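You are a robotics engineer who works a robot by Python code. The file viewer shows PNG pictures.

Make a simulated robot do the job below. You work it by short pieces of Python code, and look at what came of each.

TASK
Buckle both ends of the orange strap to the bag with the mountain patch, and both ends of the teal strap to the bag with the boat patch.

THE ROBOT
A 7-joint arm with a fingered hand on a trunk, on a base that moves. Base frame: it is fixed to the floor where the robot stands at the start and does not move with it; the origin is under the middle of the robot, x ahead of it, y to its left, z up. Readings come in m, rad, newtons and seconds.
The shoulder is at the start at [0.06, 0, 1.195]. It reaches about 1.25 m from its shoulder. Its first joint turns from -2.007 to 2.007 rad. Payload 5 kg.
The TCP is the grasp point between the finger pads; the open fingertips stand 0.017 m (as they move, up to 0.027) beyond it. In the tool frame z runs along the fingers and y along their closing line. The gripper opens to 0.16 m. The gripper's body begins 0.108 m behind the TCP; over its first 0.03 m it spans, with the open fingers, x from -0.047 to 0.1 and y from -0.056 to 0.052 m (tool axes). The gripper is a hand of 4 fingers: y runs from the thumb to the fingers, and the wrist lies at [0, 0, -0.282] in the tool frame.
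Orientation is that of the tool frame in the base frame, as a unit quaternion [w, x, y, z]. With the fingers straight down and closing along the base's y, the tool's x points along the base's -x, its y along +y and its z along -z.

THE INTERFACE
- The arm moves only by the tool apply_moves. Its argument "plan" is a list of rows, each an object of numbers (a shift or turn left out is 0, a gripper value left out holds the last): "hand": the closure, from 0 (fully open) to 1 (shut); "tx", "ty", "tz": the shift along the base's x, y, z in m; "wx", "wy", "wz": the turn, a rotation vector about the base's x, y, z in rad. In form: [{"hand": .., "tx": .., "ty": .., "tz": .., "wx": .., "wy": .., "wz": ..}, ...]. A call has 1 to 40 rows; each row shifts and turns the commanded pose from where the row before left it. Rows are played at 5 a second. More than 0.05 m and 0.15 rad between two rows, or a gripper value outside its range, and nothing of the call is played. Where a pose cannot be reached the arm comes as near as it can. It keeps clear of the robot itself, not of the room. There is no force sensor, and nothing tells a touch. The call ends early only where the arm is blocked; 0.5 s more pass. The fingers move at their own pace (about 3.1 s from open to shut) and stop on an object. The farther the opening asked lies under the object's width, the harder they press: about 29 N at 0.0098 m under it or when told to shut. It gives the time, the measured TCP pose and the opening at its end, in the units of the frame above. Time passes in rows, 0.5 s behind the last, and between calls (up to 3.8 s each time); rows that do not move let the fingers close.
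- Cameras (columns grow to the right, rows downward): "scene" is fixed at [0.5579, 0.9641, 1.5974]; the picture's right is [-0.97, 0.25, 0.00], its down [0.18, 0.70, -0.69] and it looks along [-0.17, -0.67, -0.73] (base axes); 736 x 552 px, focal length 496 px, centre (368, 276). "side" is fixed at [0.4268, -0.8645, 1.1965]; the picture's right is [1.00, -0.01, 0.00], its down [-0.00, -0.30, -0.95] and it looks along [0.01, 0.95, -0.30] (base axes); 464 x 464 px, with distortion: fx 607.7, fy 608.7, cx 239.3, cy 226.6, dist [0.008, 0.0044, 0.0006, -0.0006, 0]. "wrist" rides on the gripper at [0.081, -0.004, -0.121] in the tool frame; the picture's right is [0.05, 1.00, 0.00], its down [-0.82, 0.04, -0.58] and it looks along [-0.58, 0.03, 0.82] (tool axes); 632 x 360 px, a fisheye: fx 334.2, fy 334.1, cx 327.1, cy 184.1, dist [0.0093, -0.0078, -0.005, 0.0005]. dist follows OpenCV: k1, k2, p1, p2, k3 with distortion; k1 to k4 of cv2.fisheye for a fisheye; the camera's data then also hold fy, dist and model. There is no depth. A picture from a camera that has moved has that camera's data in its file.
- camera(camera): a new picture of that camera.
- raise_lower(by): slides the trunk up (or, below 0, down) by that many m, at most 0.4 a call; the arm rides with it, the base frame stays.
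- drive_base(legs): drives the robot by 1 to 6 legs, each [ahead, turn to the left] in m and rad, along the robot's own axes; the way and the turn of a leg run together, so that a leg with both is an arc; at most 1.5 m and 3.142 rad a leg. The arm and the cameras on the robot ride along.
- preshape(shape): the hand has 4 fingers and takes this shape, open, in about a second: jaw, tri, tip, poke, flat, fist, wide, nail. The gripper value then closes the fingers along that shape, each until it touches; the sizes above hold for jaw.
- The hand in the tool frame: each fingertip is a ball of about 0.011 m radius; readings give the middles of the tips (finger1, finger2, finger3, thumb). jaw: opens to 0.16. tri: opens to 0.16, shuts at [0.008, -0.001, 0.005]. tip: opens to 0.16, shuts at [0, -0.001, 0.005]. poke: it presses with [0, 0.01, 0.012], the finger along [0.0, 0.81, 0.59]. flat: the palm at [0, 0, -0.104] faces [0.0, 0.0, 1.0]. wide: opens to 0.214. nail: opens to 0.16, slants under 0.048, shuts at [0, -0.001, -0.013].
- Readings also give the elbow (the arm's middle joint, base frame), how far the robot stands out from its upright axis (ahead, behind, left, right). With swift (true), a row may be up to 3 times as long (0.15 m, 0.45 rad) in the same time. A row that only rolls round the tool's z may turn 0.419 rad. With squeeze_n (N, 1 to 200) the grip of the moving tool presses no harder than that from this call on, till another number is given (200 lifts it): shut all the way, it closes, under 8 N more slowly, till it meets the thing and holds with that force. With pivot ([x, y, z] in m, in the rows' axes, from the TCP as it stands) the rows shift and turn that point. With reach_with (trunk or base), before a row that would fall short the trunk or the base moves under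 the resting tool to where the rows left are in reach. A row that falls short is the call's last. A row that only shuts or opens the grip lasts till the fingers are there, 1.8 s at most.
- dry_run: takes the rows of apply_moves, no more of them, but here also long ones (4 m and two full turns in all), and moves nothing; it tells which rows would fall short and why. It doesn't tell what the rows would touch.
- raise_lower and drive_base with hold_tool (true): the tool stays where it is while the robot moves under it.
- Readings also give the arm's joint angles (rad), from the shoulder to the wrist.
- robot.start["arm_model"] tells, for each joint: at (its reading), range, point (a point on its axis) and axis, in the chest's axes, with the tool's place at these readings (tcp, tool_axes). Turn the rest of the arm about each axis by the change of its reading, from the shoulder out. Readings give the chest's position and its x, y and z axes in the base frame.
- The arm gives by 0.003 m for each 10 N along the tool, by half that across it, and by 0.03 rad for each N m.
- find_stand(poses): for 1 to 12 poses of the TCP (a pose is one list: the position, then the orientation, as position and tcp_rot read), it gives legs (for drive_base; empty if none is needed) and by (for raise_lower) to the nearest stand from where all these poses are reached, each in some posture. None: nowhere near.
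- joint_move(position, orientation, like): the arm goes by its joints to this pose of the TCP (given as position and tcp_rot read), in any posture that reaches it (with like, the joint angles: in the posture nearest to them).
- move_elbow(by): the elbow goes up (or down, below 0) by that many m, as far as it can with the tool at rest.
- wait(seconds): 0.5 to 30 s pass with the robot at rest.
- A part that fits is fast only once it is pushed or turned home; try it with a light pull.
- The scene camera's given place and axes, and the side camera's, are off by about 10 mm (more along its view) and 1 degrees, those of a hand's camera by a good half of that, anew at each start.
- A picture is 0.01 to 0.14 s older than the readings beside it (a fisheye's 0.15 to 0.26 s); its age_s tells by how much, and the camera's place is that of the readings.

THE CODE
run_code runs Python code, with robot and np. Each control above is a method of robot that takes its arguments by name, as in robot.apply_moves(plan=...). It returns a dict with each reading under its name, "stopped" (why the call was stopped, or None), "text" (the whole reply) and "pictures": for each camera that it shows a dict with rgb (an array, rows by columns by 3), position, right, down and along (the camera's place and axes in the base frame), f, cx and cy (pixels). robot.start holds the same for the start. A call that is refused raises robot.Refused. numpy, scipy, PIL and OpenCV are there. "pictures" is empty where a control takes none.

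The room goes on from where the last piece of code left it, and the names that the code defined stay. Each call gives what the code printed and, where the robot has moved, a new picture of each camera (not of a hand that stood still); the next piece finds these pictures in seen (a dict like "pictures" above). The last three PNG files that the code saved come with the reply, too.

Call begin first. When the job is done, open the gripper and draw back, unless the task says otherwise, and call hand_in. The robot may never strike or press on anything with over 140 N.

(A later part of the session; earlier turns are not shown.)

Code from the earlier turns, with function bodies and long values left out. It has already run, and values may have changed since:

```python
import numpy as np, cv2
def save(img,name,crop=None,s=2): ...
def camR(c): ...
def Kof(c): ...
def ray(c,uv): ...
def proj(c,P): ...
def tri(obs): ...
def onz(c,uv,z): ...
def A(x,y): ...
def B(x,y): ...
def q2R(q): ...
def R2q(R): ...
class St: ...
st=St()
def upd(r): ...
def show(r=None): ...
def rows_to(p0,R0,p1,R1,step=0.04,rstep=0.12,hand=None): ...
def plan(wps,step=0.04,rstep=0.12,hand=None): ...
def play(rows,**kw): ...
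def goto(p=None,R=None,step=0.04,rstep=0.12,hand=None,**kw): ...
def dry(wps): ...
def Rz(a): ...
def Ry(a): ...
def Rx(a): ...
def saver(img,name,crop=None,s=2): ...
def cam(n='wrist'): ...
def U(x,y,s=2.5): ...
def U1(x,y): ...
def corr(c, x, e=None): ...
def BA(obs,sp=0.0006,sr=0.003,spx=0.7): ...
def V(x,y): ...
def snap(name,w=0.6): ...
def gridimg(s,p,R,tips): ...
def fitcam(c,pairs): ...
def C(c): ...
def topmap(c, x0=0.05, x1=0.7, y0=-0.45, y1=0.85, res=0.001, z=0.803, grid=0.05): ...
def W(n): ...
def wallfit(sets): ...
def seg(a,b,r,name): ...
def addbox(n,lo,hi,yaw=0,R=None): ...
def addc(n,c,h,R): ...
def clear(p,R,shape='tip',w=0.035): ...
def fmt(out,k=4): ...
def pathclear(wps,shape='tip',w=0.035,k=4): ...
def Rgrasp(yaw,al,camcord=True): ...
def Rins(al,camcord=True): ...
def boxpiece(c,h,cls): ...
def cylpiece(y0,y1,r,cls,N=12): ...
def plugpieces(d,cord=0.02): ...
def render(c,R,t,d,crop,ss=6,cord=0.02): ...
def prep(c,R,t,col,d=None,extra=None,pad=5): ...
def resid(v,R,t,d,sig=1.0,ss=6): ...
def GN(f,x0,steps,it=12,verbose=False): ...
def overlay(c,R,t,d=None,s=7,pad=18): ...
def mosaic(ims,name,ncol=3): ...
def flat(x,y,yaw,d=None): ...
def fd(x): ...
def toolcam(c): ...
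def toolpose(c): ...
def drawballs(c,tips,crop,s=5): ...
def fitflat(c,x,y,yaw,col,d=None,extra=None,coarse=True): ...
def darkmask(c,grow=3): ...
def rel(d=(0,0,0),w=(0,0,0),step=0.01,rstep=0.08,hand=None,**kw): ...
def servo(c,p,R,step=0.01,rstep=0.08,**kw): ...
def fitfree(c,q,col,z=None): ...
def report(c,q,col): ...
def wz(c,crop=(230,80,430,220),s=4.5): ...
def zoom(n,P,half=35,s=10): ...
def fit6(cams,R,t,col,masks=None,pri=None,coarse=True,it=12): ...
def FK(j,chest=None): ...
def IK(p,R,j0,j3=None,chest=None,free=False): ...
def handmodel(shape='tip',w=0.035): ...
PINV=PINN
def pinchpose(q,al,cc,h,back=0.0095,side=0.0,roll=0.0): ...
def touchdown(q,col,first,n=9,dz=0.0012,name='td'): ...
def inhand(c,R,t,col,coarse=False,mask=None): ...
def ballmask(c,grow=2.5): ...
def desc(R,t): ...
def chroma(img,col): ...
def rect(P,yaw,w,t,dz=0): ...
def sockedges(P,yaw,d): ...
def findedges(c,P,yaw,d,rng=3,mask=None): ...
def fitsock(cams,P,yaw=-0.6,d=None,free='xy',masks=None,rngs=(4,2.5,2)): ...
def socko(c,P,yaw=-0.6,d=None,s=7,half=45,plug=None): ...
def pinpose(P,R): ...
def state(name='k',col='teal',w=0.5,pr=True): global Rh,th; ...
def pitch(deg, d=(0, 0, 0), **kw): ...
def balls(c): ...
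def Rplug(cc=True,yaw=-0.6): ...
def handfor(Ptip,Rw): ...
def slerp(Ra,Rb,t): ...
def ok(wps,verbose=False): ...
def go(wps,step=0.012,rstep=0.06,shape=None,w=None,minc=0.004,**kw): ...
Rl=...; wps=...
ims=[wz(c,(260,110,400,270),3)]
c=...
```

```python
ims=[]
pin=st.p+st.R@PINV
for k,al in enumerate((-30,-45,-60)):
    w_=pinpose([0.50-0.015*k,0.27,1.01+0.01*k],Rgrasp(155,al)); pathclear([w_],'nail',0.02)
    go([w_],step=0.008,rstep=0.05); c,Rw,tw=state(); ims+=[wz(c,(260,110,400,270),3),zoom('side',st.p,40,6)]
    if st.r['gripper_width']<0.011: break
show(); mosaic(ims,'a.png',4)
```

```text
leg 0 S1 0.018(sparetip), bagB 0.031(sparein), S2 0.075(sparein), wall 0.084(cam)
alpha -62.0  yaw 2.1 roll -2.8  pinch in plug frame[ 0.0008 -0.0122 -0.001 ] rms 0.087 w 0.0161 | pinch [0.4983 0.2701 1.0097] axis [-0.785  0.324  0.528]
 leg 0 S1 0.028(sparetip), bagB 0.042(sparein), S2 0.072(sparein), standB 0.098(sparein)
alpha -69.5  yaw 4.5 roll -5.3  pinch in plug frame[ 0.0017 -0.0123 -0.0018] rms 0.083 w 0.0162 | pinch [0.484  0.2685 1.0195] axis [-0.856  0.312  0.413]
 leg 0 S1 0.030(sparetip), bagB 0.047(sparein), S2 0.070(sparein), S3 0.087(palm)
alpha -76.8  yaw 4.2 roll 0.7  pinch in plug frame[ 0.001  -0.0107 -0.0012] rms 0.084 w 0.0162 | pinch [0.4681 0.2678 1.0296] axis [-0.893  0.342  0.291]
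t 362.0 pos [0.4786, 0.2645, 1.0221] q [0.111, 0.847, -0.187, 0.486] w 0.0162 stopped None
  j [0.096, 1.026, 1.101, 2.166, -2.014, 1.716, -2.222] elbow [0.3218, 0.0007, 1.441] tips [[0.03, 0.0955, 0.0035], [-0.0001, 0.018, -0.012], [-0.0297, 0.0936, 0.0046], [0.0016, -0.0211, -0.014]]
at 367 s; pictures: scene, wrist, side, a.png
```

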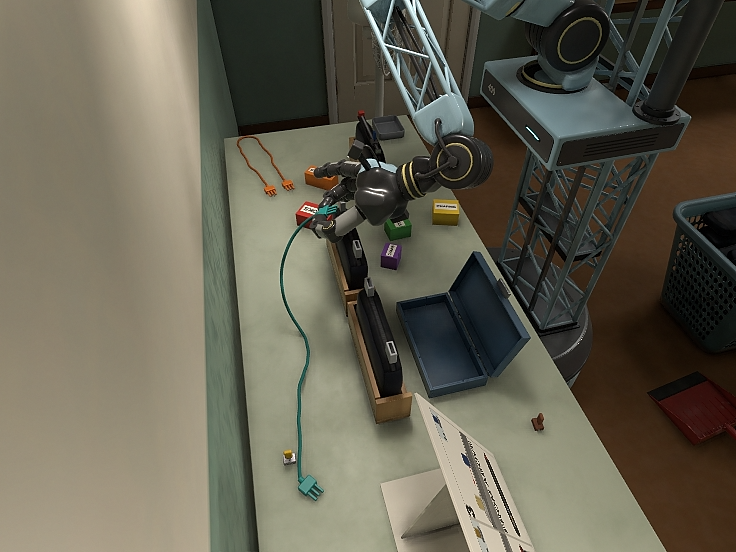

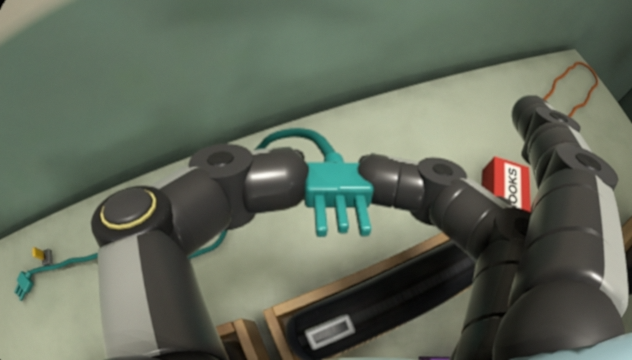

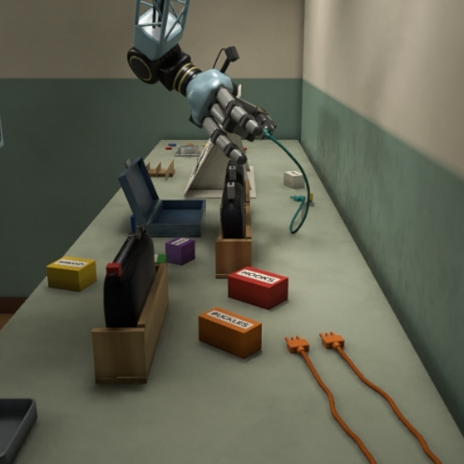

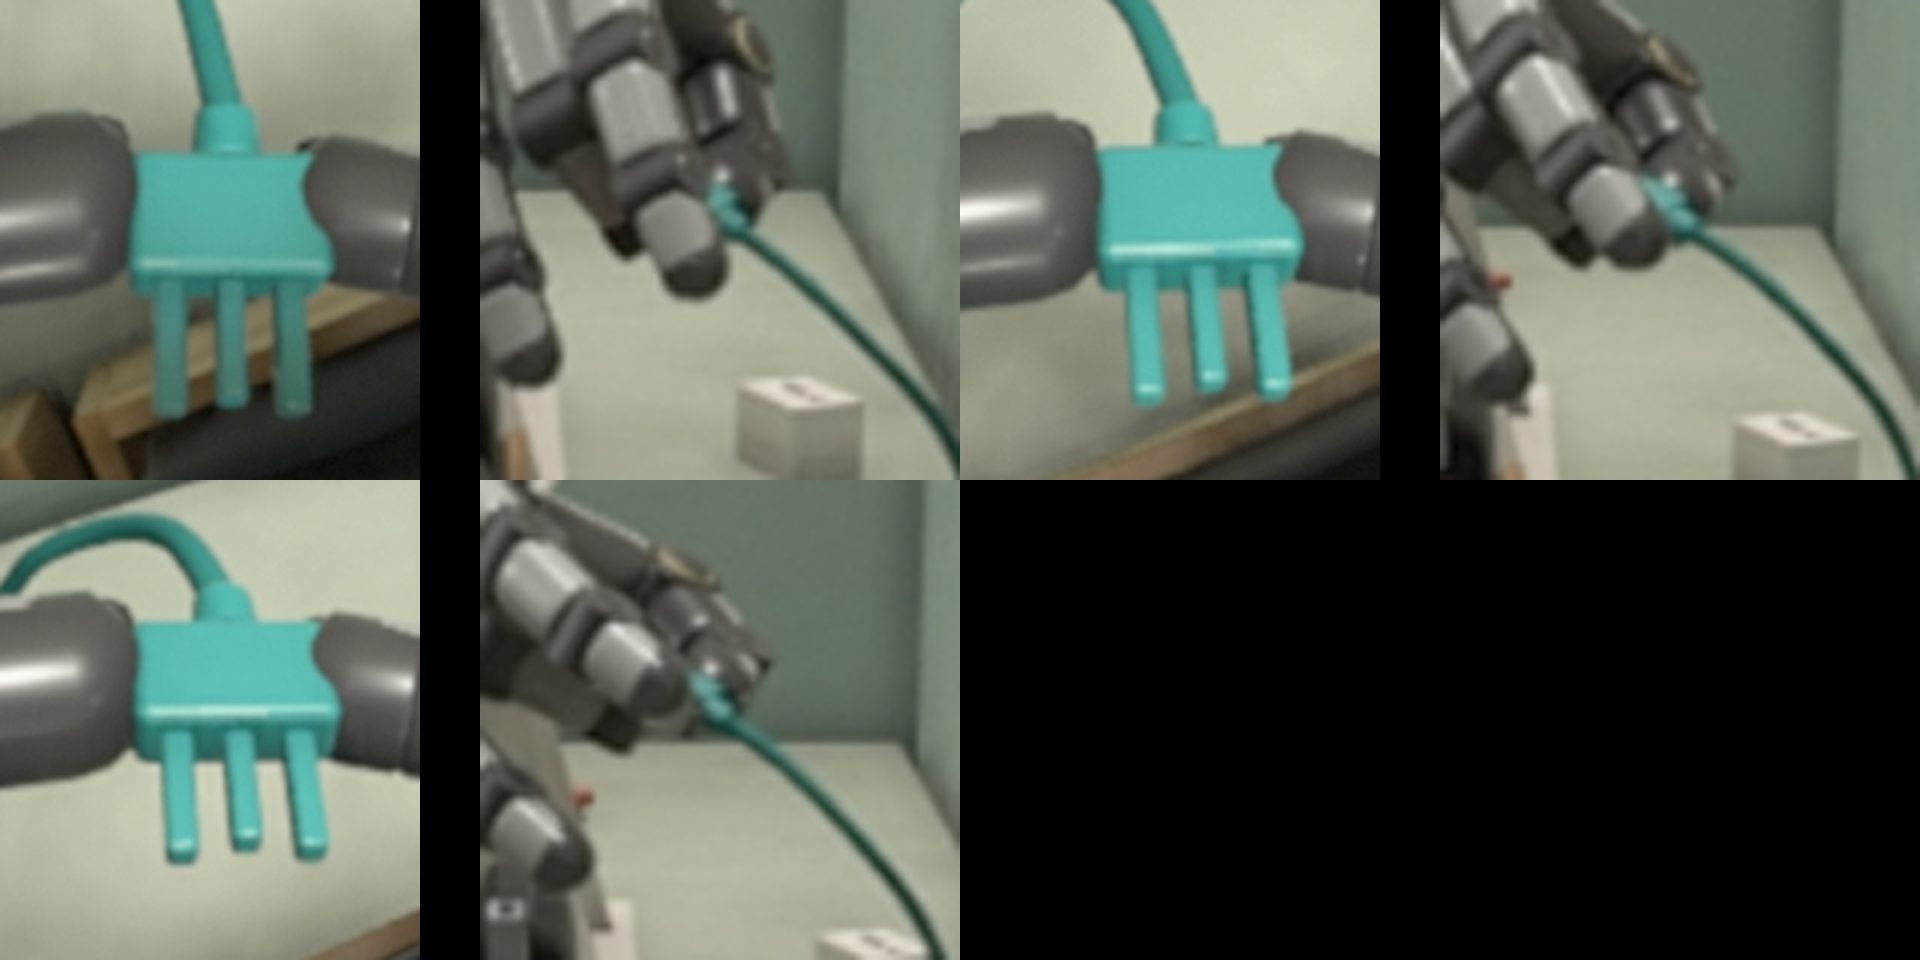

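```python
wps=[pinpose([0.51,0.24,1.0],Rgrasp(148,-30)),pinpose([0.55,0.21,0.97],Rgrasp(142,0)),pinpose([0.565,0.19,0.90],Rgrasp(142,0))]
pathclear(wps,'nail',0.02); ims=[]
for w_ in wps:
    go([w_],step=0.01,rstep=0.05); c=snap('k'); ims+=[wz(c,(230,80,430,280),2.1),zoom('scene',[0.54,0.44,0.83],140,1.5)]
show(); mosaic(ims,'a.png',4)
```

```text
leg 0 S1 0.016(sparein), bagB 0.033(sparein), S2 0.071(sparein), S3 0.087(palm)
 leg 1 S1 0.015(sparetip), bagB 0.028(sparein), wall 0.031(cam), standB 0.075(sparein)
 leg 2 wall 0.016(cam), bagB 0.017(sparetip), standB 0.025(sparetip), S1 0.025(sparetip)
t 386.6 pos [0.5649, 0.1893, 0.8882] q [-0.003, 0.945, -0.328, -0.001] w 0.016 stopped None
  j [0.504, 1.381, 1.332, 1.67, -1.396, 1.312, -2.916] elbow [0.3371, -0.198, 1.279] tips [[0.03, 0.0955, 0.0035], [-0.0005, 0.0179, -0.0125], [-0.0297, 0.0936, 0.0046], [-0.0003, -0.0218, -0.0141]]
at 388 s; pictures: scene, wrist, side, a.png
```

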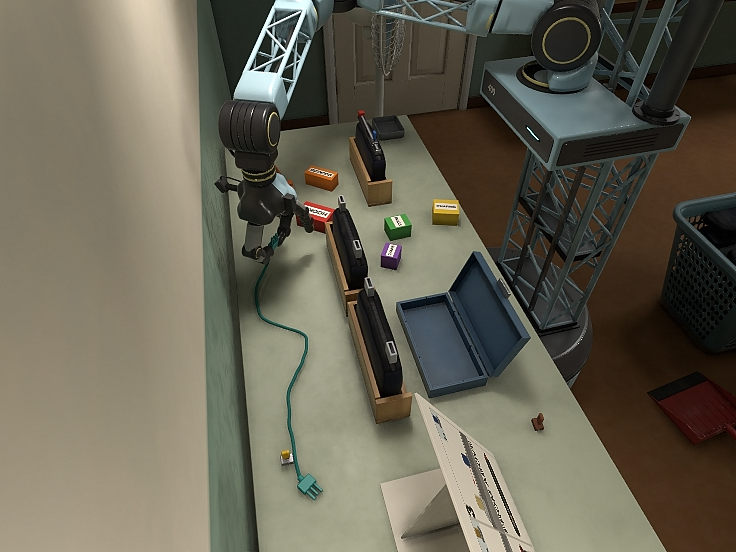

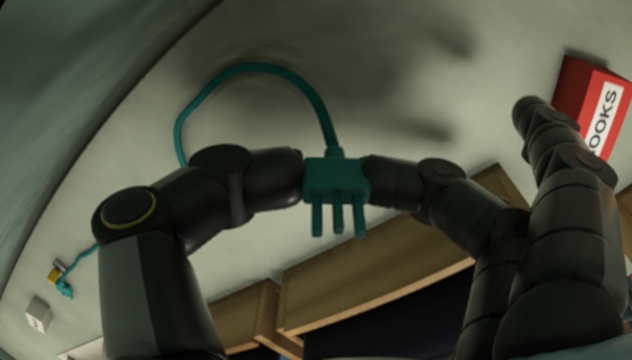

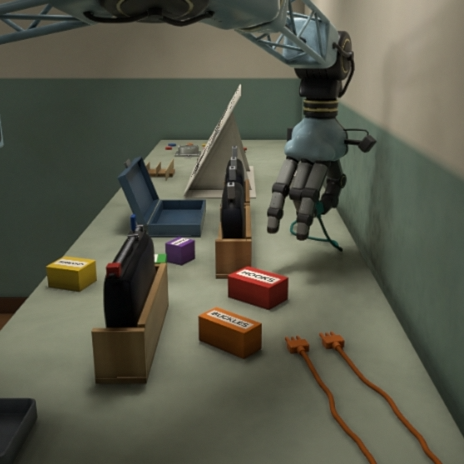

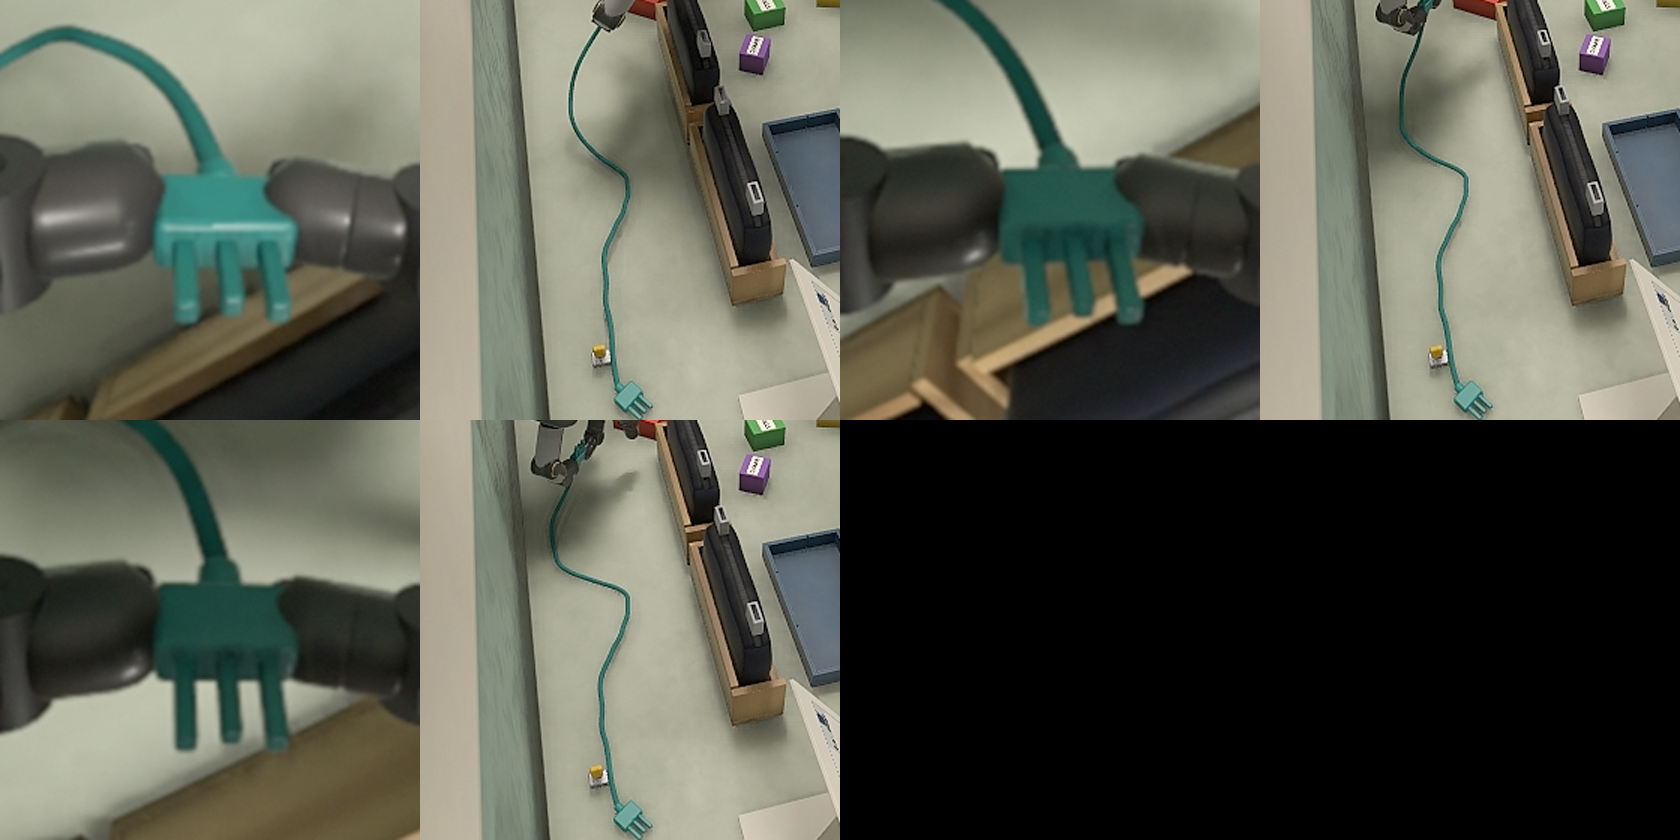

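```python
wps=[pinpose([0.562,0.15,0.875],Rgrasp(142,0)),pinpose([0.562,0.15,0.838],Rgrasp(142,0))]
pathclear(wps,'nail',0.025); ims=[]
for w_ in wps:
    go([w_],step=0.008,rstep=0.05); c=snap('k'); ims+=[wz(c,(230,80,430,280),2.1),zoom('scene',[0.54,0.44,0.83],140,1.5)]
show(); mosaic(ims,'a.png',4)
```

```text
leg 0 wall 0.015(cam), standB 0.018(sparetip), bagB 0.025(sparetip), hooks 0.035(sparetip)
 leg 1 hooks 0.007(sparetip), table 0.014(sparein), wall 0.019(cam), standB 0.023(spare)
t 400.5 pos [0.5609, 0.152, 0.8265] q [0.001, 0.946, -0.324, 0.0] w 0.0155 stopped None
  j [0.552, 1.44, 1.267, 1.695, -1.471, 1.257, -2.941] elbow [0.3304, -0.2228, 1.2483] tips [[0.03, 0.0955, 0.0035], [-0.0001, 0.0182, -0.0121], [-0.0297, 0.0936, 0.0046], [-0.0001, -0.0221, -0.0145]]
at 402 s; pictures: scene, wrist, side, a.png
```

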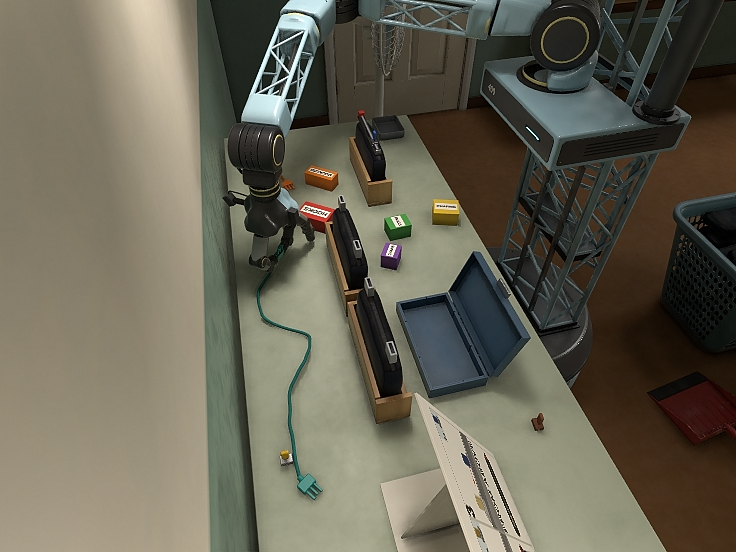

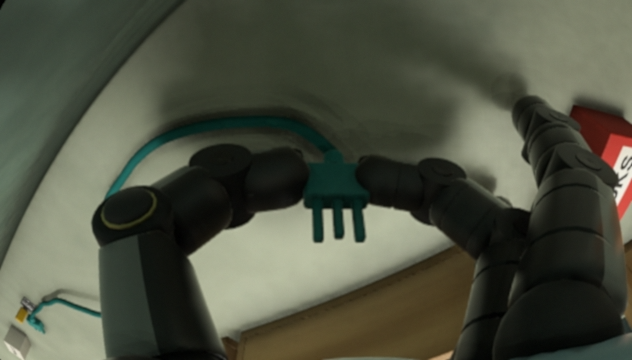

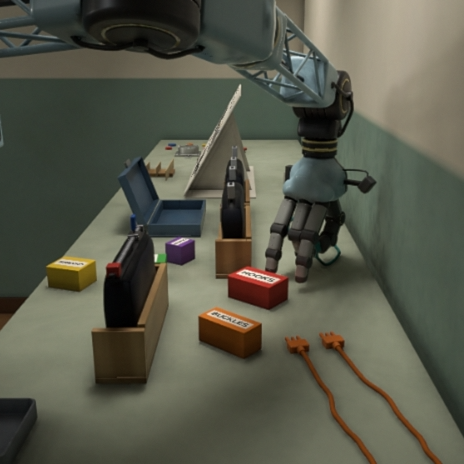

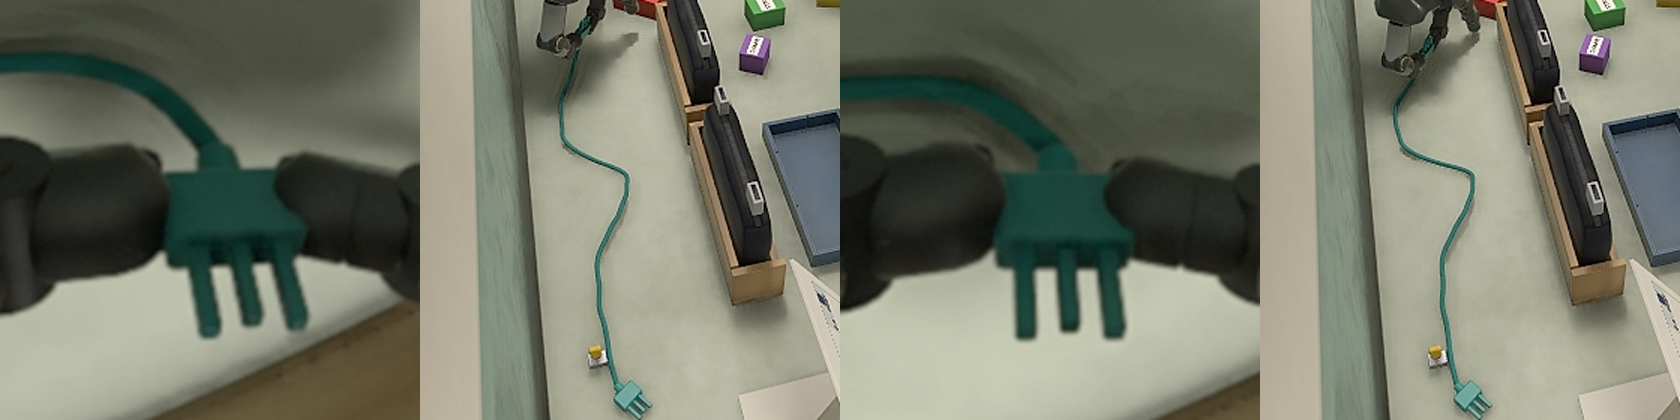

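```python
play([{'hand':0.87},{'hand':0.83},{'hand':0.79},{'hand':0.76}]+[{}]*3); c1=snap('k')
go([pinpose([0.562,0.16,0.90],Rgrasp(142,0))],step=0.01); c=snap('k'); show()
s=cam('scene'); save(topmap(s,0.40,0.70,0.0,0.75,0.0005),'b.png',None,1)
mosaic([wz(c1,(180,60,480,300),3),wz(c,(180,0,480,240),3)],'a.png',2)
```

```text
t 412.7 pos [0.5605, 0.1598, 0.8891] q [0.001, 0.945, -0.328, 0.003] w 0.0378 stopped None
  j [0.557, 1.379, 1.33, 1.709, -1.414, 1.311, -2.929] elbow [0.3223, -0.2221, 1.2845] tips [[0.0302, 0.1249, -0.0151], [-0.0004, 0.0295, -0.0128], [-0.03, 0.1222, -0.0127], [0.0006, -0.032, -0.014]]
at 413 s; pictures: scene, wrist, side, b.png, a.png
```

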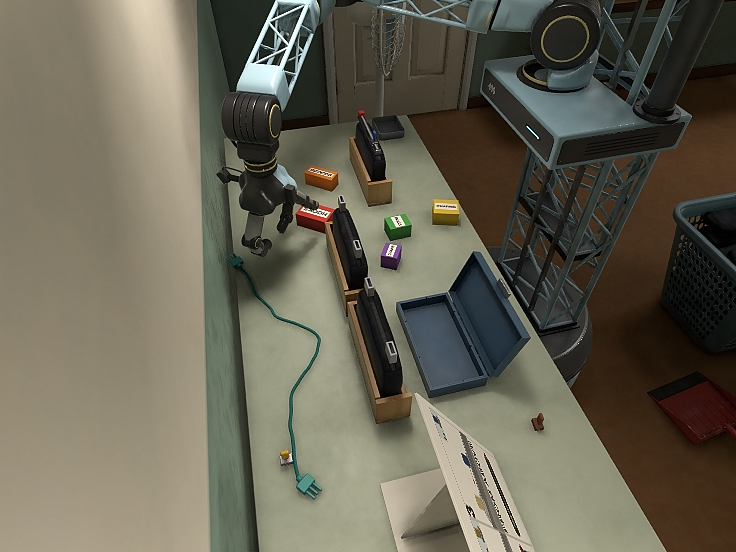

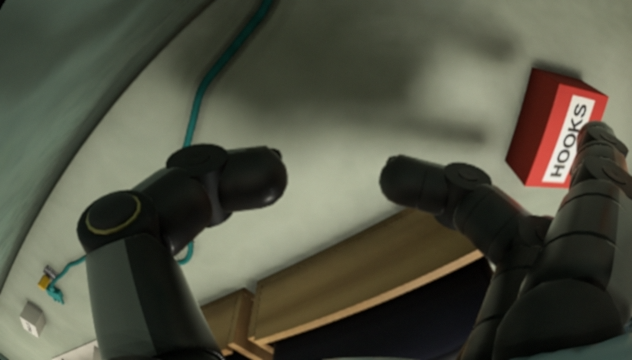

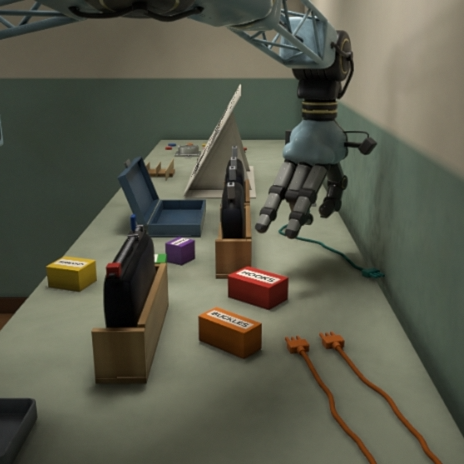

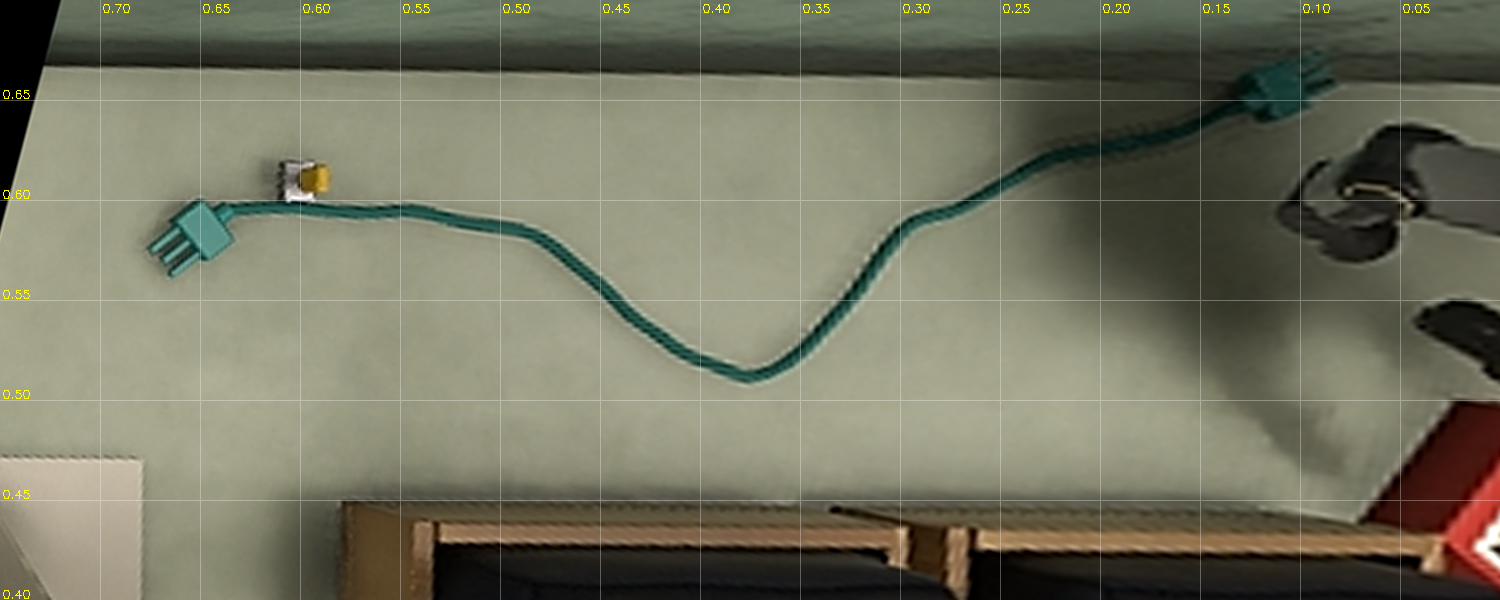

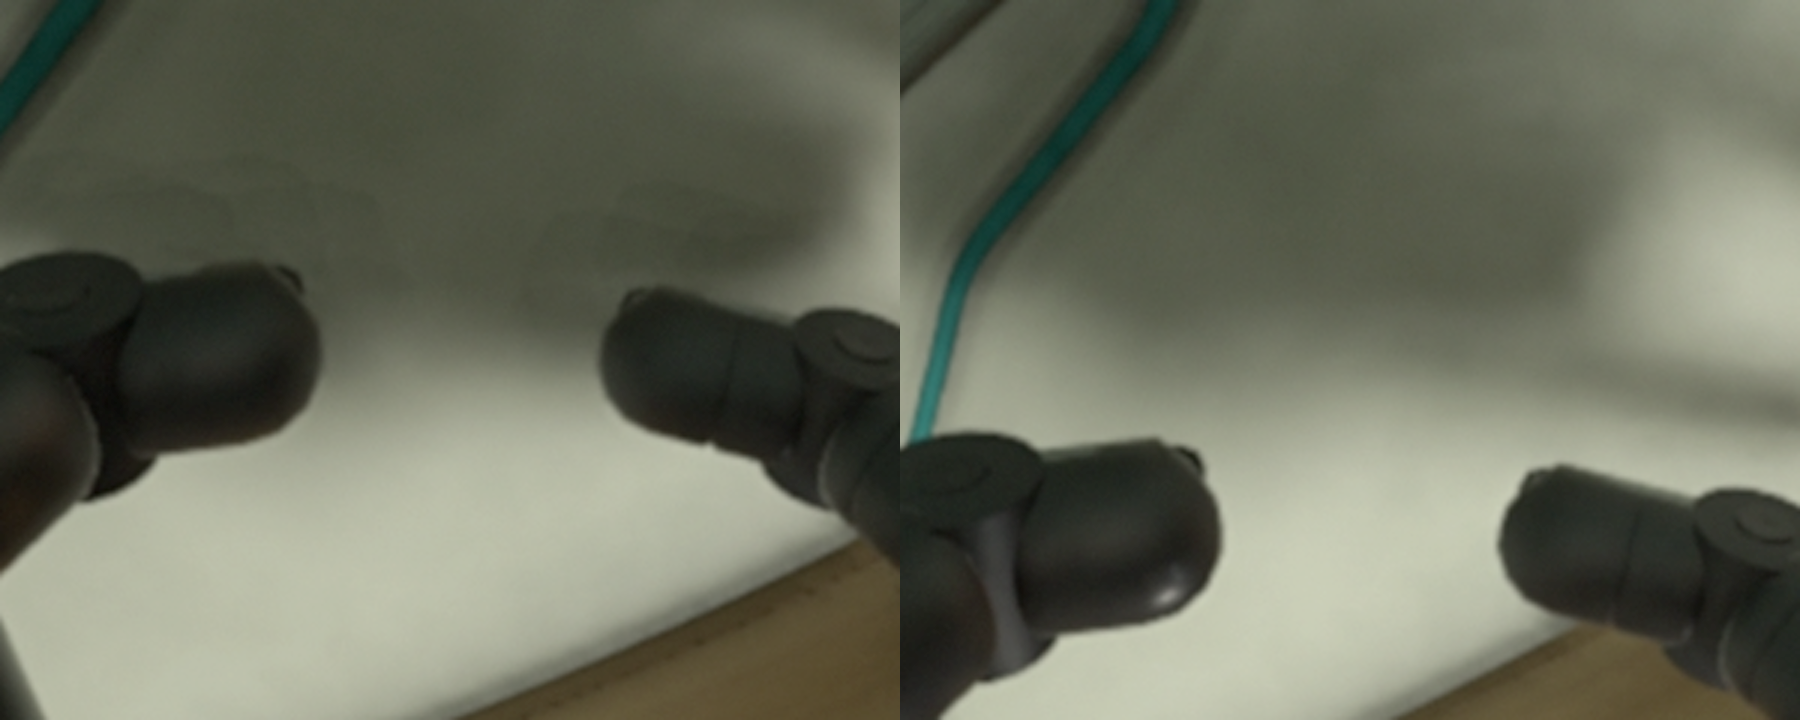

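```python
addbox('slider',(0.597,0.590,0.8),(0.621,0.612,0.834))
q=np.array([0.580,0.657,125.])
p,R=pinchpose(q,3,True,0.04,roll=0.5)
wps=[pinpose([0.56,0.18,1.0],Rgrasp(140,0)),pinpose([0.56,0.60,1.0],R),pinpose([0.575,0.645,0.92],R),(p,R),(p-[0,0,0.04],R)]
pathclear(wps,'nail',0.036)
go(wps[:2],step=0.03); go(wps[2:4],step=0.015); play([{'hand':0.78}]+[{}]*3); c=snap('n1'); show()
q,rms=fitflat(C(c),*q,'teal',extra=darkmask(c)); print(q,rms)
mosaic([overlay(C(c),*flat(*q),pad=50,s=6)],'a.png')
```

```text
leg 0 wall 0.020(cam), bagB 0.029(sparetip), standB 0.031(sparetip), S1 0.046(sparetip)
 leg 1 wall 0.023(cam), S4 0.040(sparetip), S3 0.041(sparetip), S2 0.044(sparetip)
 leg 2 bagM 0.020(sparetip), wall 0.024(cam), S4 0.027(sparetip), standM 0.045(sparetip)
 leg 3 wall 0.013(cam), standM 0.016(sparetip), bagM 0.027(sparetip), slider 0.035(fingertip)
 leg 4 table 0.002(sparetip), wall 0.013(cam), standM 0.019(sparetip), slider 0.031(fingertip)
t 421.5 pos [0.5822, 0.6497, 0.8397] q [-0.009, 0.886, -0.463, -0.026] w 0.0354 stopped None
  j [-0.541, 1.592, 1.265, 0.403, -1.243, 1.422, -2.824] elbow [0.2905, 0.2931, 1.1722] tips [[0.0302, 0.1249, -0.0151], [-0.0001, 0.028, -0.0124], [-0.0299, 0.1227, -0.0124], [-0.0006, -0.03, -0.0143]]
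[  0.5789   0.6539 127.7657] 0.09237788387011354
at 422 s; pictures: scene, wrist, side, a.png
```

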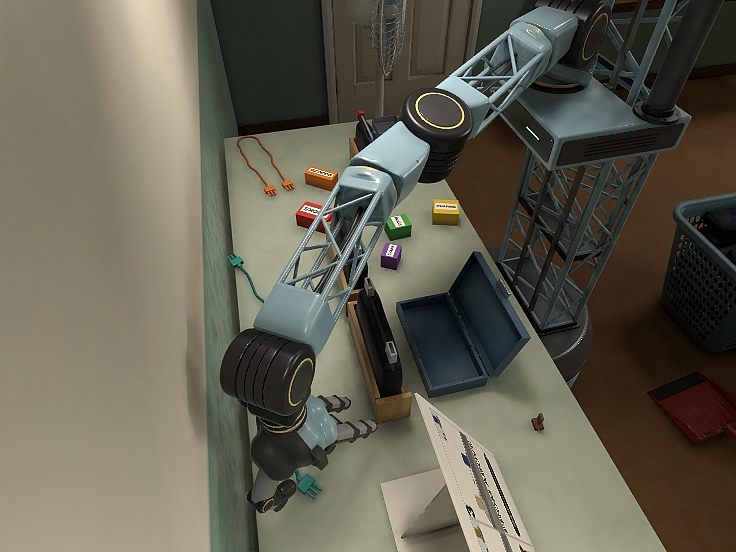

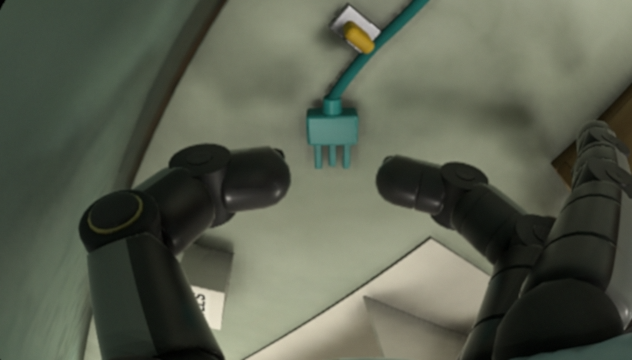

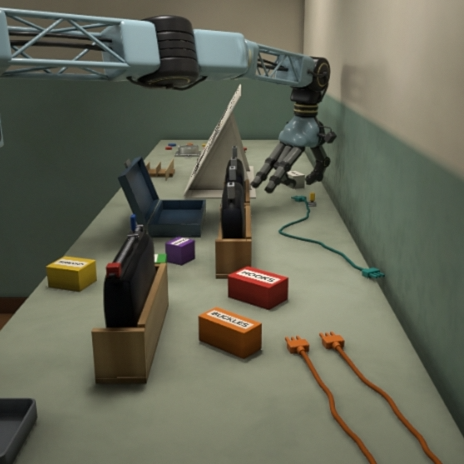

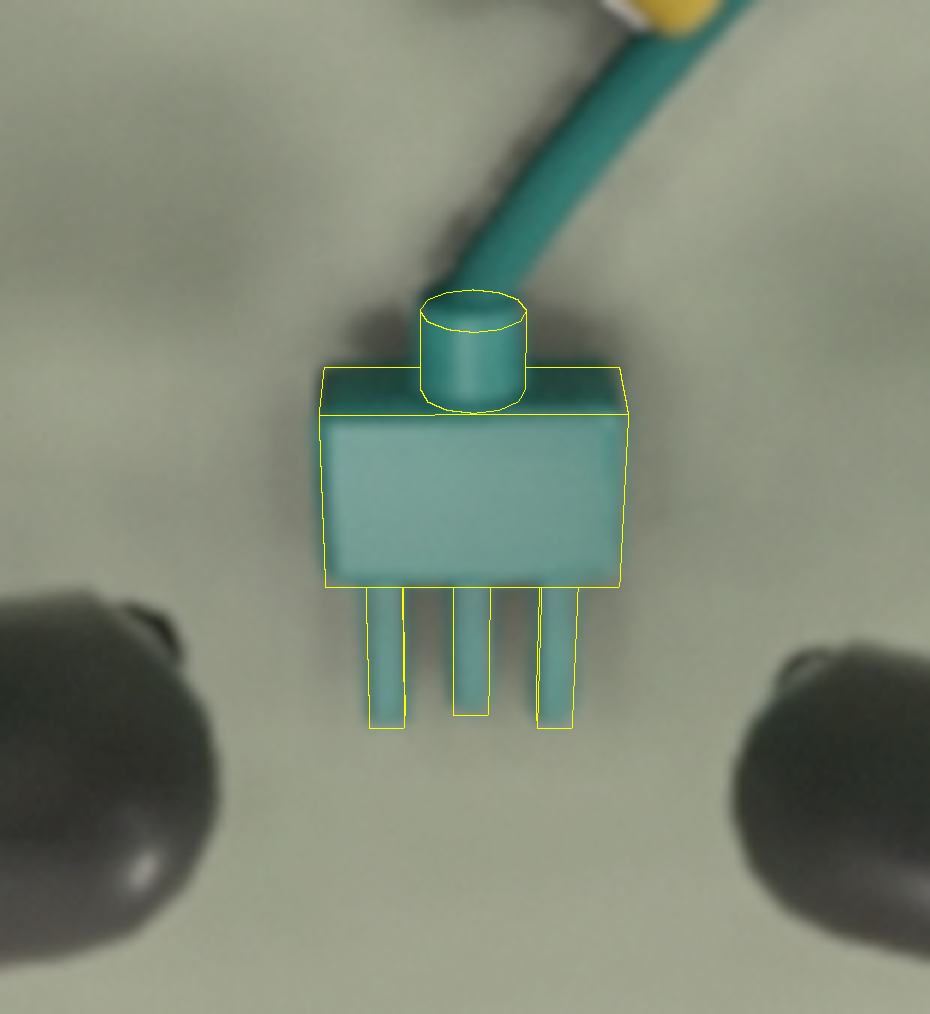

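```python
r=upd(robot.drive_base(legs=[[0.07,0]],hold_tool=True)); show()
c=snap('n1'); q=report(c,q,'teal')
p,R=pinchpose(q,3,True,0.012,back=0.0095,roll=0.7); print(fmt(clear(p,R,'nail'))); assert ok([(p,R),(p-[0,0,0.014],R)])
servo(c,p,R,step=0.008); c=snap('n2'); q=report(c,q,'teal')
p,R=pinchpose(q,3,True,0.005,back=0.0105,roll=0.7); servo(c,p,R,step=0.004)
q,c=touchdown(q,'teal',0.0); show()
```

```text
t 423.8 pos [0.5818, 0.6493, 0.8394] q [-0.01, 0.886, -0.463, -0.024] w 0.0354 stopped None
  j [-0.374, 1.538, 1.293, 0.874, -1.316, 1.354, -2.529] elbow [0.4007, 0.2235, 1.1979] tips [[0.0302, 0.1249, -0.0151], [-0.0001, 0.028, -0.0124], [-0.0299, 0.1227, -0.0124], [-0.0006, -0.03, -0.0143]]
q [  0.5772   0.654  127.4498] rms 0.107 pinch: back 0.0087 right -0.0005 z 0.8503 | free: back 0.0077 right -0.0005 above axis 0.0439 uv [330.82 140.45] tcpz 0.8385
standM 0.012(sparetip), wall 0.013(cam), table 0.015(thumb), bagM 0.031(sparetip)
q [  0.5771   0.6538 128.2366] rms 0.086 pinch: back 0.0107 right -0.0001 z 0.8248 | free: back 0.0090 right -0.0002 above axis 0.0177 uv [331.69 170.64] tcpz 0.8126
q [  0.5771   0.655  128.6093] rms 0.103 pinch: back 0.0108 right -0.0002 z 0.8173 | free: back 0.0080 right -0.0004 above axis 0.0091 uv [331.26 180.03] tcpz 0.8042
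q [  0.5784   0.6537 128.6665] rms 0.065 pinch: back 0.0095 right -0.0000 z 0.8145 | free: back 0.0083 right -0.0000 above axis 0.0083 uv [331.92 181.44] tcpz 0.8031
q [  0.5775   0.6538 128.6453] rms 0.079 pinch: back 0.0101 right -0.0003 z 0.8139 | free: back 0.0086 right -0.0004 above axis 0.0073 uv [331.21 183.29] tcpz 0.8013
q [  0.5774   0.6527 128.7556] rms 0.067 pinch: back 0.0093 right -0.0002 z 0.8118 | free: back 0.0077 right -0.0003 above axis 0.0050 uv [331.68 184.79] tcpz 0.8002
q [  0.5772   0.6542 128.4061] rms 0.091 pinch: back 0.0097 right -0.0005 z 0.8102 | free: back 0.0088 right -0.0006 above axis 0.0044 uv [330.96 187.51] tcpz 0.7986
q [  0.5771   0.6542 128.6839] rms 0.075 pinch: back 0.0096 right -0.0003 z 0.8100 | free: back 0.0088 right -0.0004 above axis 0.0042 uv [331.43 187.76] tcpz 0.7983
t 433.3 pos [0.582, 0.6475, 0.7983] q [-0.006, 0.9, -0.435, -0.026] w 0.0361 stopped None
  j [-0.396, 1.58, 1.264, 0.827, -1.314, 1.326, -2.618] elbow [0.3936, 0.2324, 1.1768] tips [[0.0302, 0.1249, -0.0151], [-0.0001, 0.028, -0.0124], [-0.0299, 0.1227, -0.0124], [-0.0006, -0.03, -0.0143]]
at 433 s; pictures: scene, wrist, side
```

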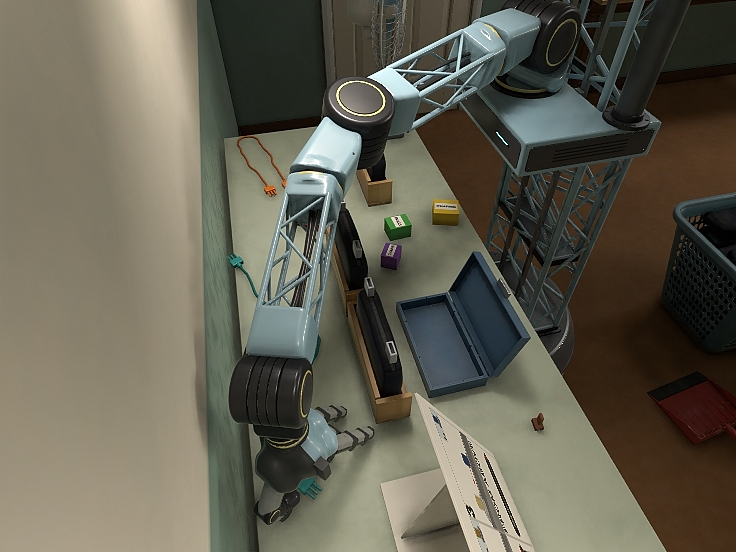

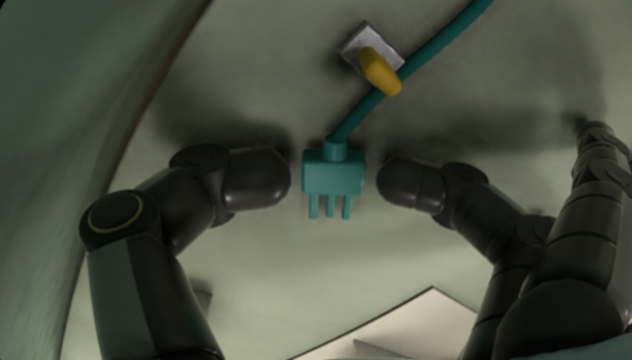

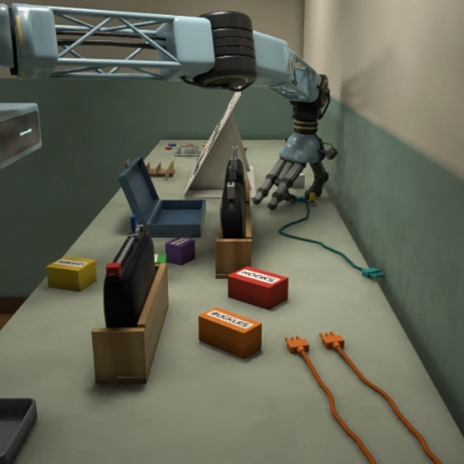

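```python
play([{'hand':1.0}]+[{}]*8,squeeze_n=5); c=snap('g1',0.6); show()
p0,R_=toolpose(c); Rw,tw=flat(*q); Rh,th=R_.T@Rw,R_.T@(tw-p0); Rh,th,rms=inhand(c,Rh,th,'teal'); print(desc(Rh,th)); ims=[wz(c,(260,120,400,240),4)]
rel((-0.010,0.002,0.013),step=0.004); c,Rw,tw=state(); ims.append(wz(c,(260,120,400,240),4))
for n in (12,20):
    play([{}]*5,squeeze_n=n); c,Rw,tw=state(w=1.5); print(st.r['fingertips']); ims.append(wz(c,(260,120,400,240),4))
    if st.r['gripper_width']<0.015: break
ims.append(zoom('scene',st.p,30,8)); ims.append(zoom('side',st.p,30,8))
mosaic(ims,'a.png',3)
```

```text
t 435.9 pos [0.581, 0.6485, 0.801] q [0.005, 0.9, -0.435, -0.03] w 0.022 stopped None
  j [-0.408, 1.581, 1.267, 0.798, -1.3, 1.351, -2.634] elbow [0.3926, 0.238, 1.1766] tips [[0.0305, 0.1116, -0.0057], [0.0001, 0.0197, -0.0121], [-0.0296, 0.1106, -0.0034], [-0.0003, -0.025, -0.0136]]
alpha 3.1  yaw -0.5 roll 1.1  pinch in plug frame[-0.0014 -0.0077  0.0033]
alpha 3.0  yaw -0.4 roll -0.6  pinch in plug frame[-0.0016 -0.0078  0.0034] rms 0.103 w 0.022 | pinch [0.5754 0.6473 0.823 ] axis [-0.616  0.788 -0.002]
alpha 2.9  yaw -0.6 roll -1.4  pinch in plug frame[-0.0014 -0.0078  0.0032] rms 0.097 w 0.021 | pinch [0.5739 0.6479 0.8245] axis [-0.613  0.79  -0.002]
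[[0.0297, 0.0976, 0.0035], [0.0, 0.0205, -0.0115], [-0.0302, 0.1019, 0.0017], [0.0, -0.0249, -0.0141]]
alpha 2.7  yaw -0.5 roll -2.4  pinch in plug frame[-0.0012 -0.0077  0.003 ] rms 0.102 w 0.0207 | pinch [0.5739 0.6479 0.8248] axis [-0.615  0.789  0.002]
[[0.0301, 0.0967, 0.004], [0.0, 0.0205, -0.0115], [-0.0302, 0.1019, 0.0017], [-0.0003, -0.0239, -0.0145]]
at 443 s; pictures: scene, wrist, side, a.png
```

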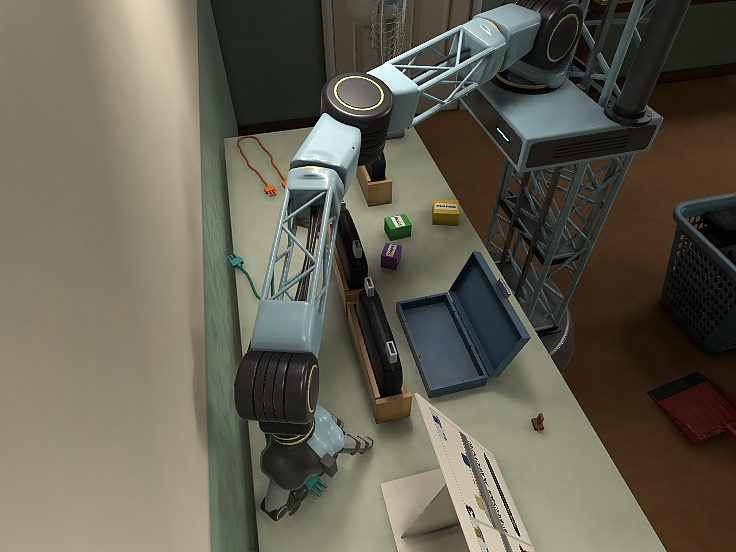

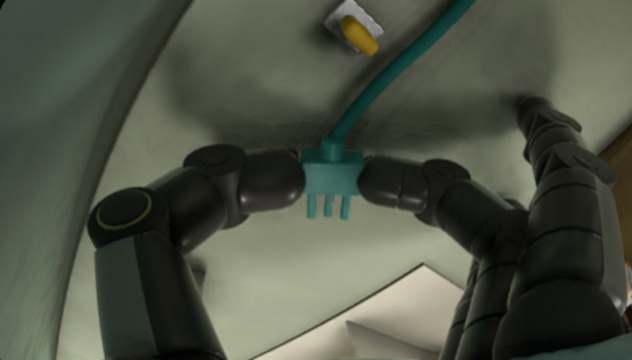

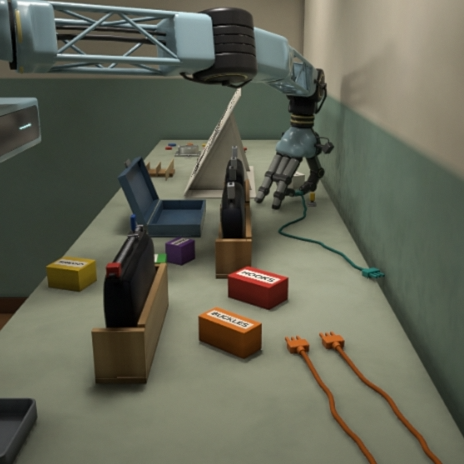

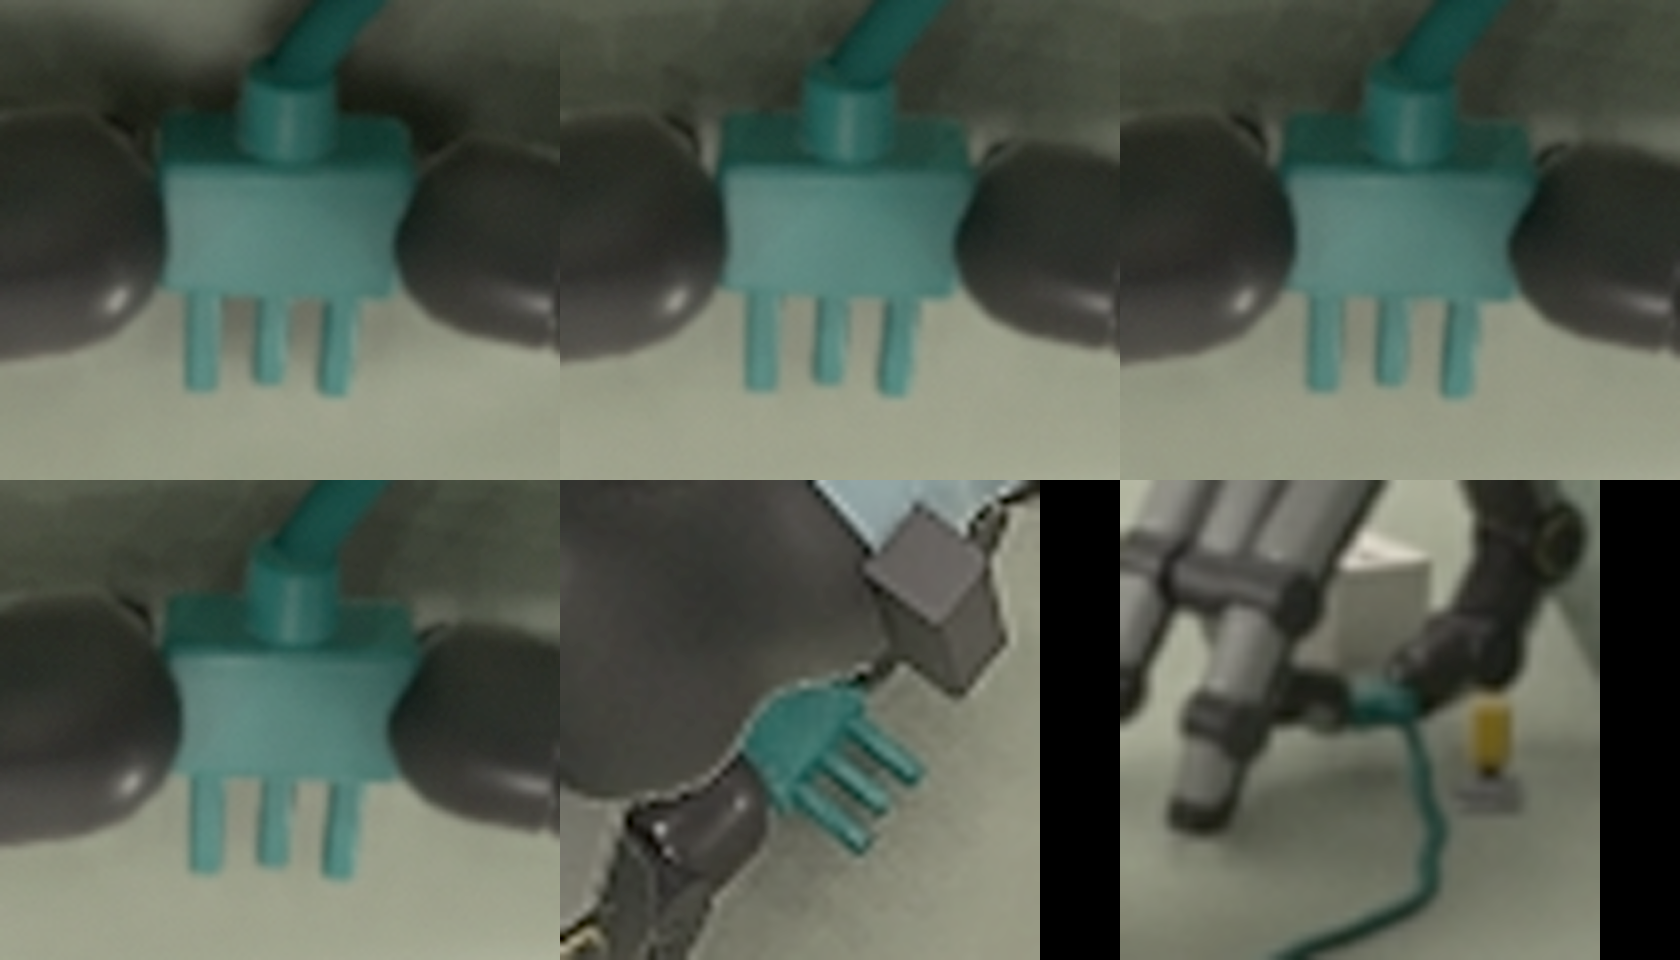

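```python
wps=[pinpose([0.565,0.65,0.86],Rgrasp(122,3)),pinpose([0.56,0.64,0.92],Rgrasp(115,3)),pinpose([0.555,0.60,1.0],Rgrasp(115,0))]
pathclear(wps,'nail',0.022); ims=[]
for w_ in wps:
    go([w_],step=0.008,rstep=0.04); c,Rw,tw=state(); ims+=[wz(c,(260,100,400,240),3),zoom('side',[0.55,0.4,0.88],70,3)]
    if st.r['gripper_width']<0.015: break
show(); mosaic(ims,'a.png',4)
```

```text
leg 0 table 0.000(sparein), standM 0.010(sparetip), wall 0.019(cam), bagM 0.027(sparetip)
 leg 1 standM 0.011(sparetip), bagM 0.014(sparetip), S4 0.032(sparetip), table 0.035(sparein)
 leg 2 bagM 0.014(sparetip), S4 0.027(sparetip), standM 0.033(sparein), wall 0.038(thumb)
alpha 3.4  yaw -0.5 roll -1.7  pinch in plug frame[-0.0011 -0.0082  0.0032] rms 0.095 w 0.0207 | pinch [0.5641 0.6478 0.859 ] axis [-0.527  0.85  -0.002]
alpha 3.1  yaw -0.4 roll -0.7  pinch in plug frame[-0.001  -0.0094  0.0047] rms 0.081 w 0.0207 | pinch [0.5594 0.6391 0.9188] axis [-0.411  0.912 -0.001]
alpha 2.2  yaw -0.2 roll -1.4  pinch in plug frame[-0.0011 -0.01    0.0058] rms 0.082 w 0.0207 | pinch [0.5562 0.6    0.9997] axis [-0.422  0.906 -0.043]
t 451.1 pos [0.5561, 0.6017, 0.9891] q [0.001, 0.845, -0.535, 0.001] w 0.0207 stopped None
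  j [-0.243, 1.36, 1.379, 1.138, -1.3, 1.492, -2.227] elbow [0.4157, 0.1604, 1.2958] tips [[0.0305, 0.095, 0.0047], [0.0, 0.0205, -0.0115], [-0.0302, 0.1019, 0.0017], [-0.0003, -0.0239, -0.0145]]
at 451 s; pictures: scene, wrist, side, a.png
```

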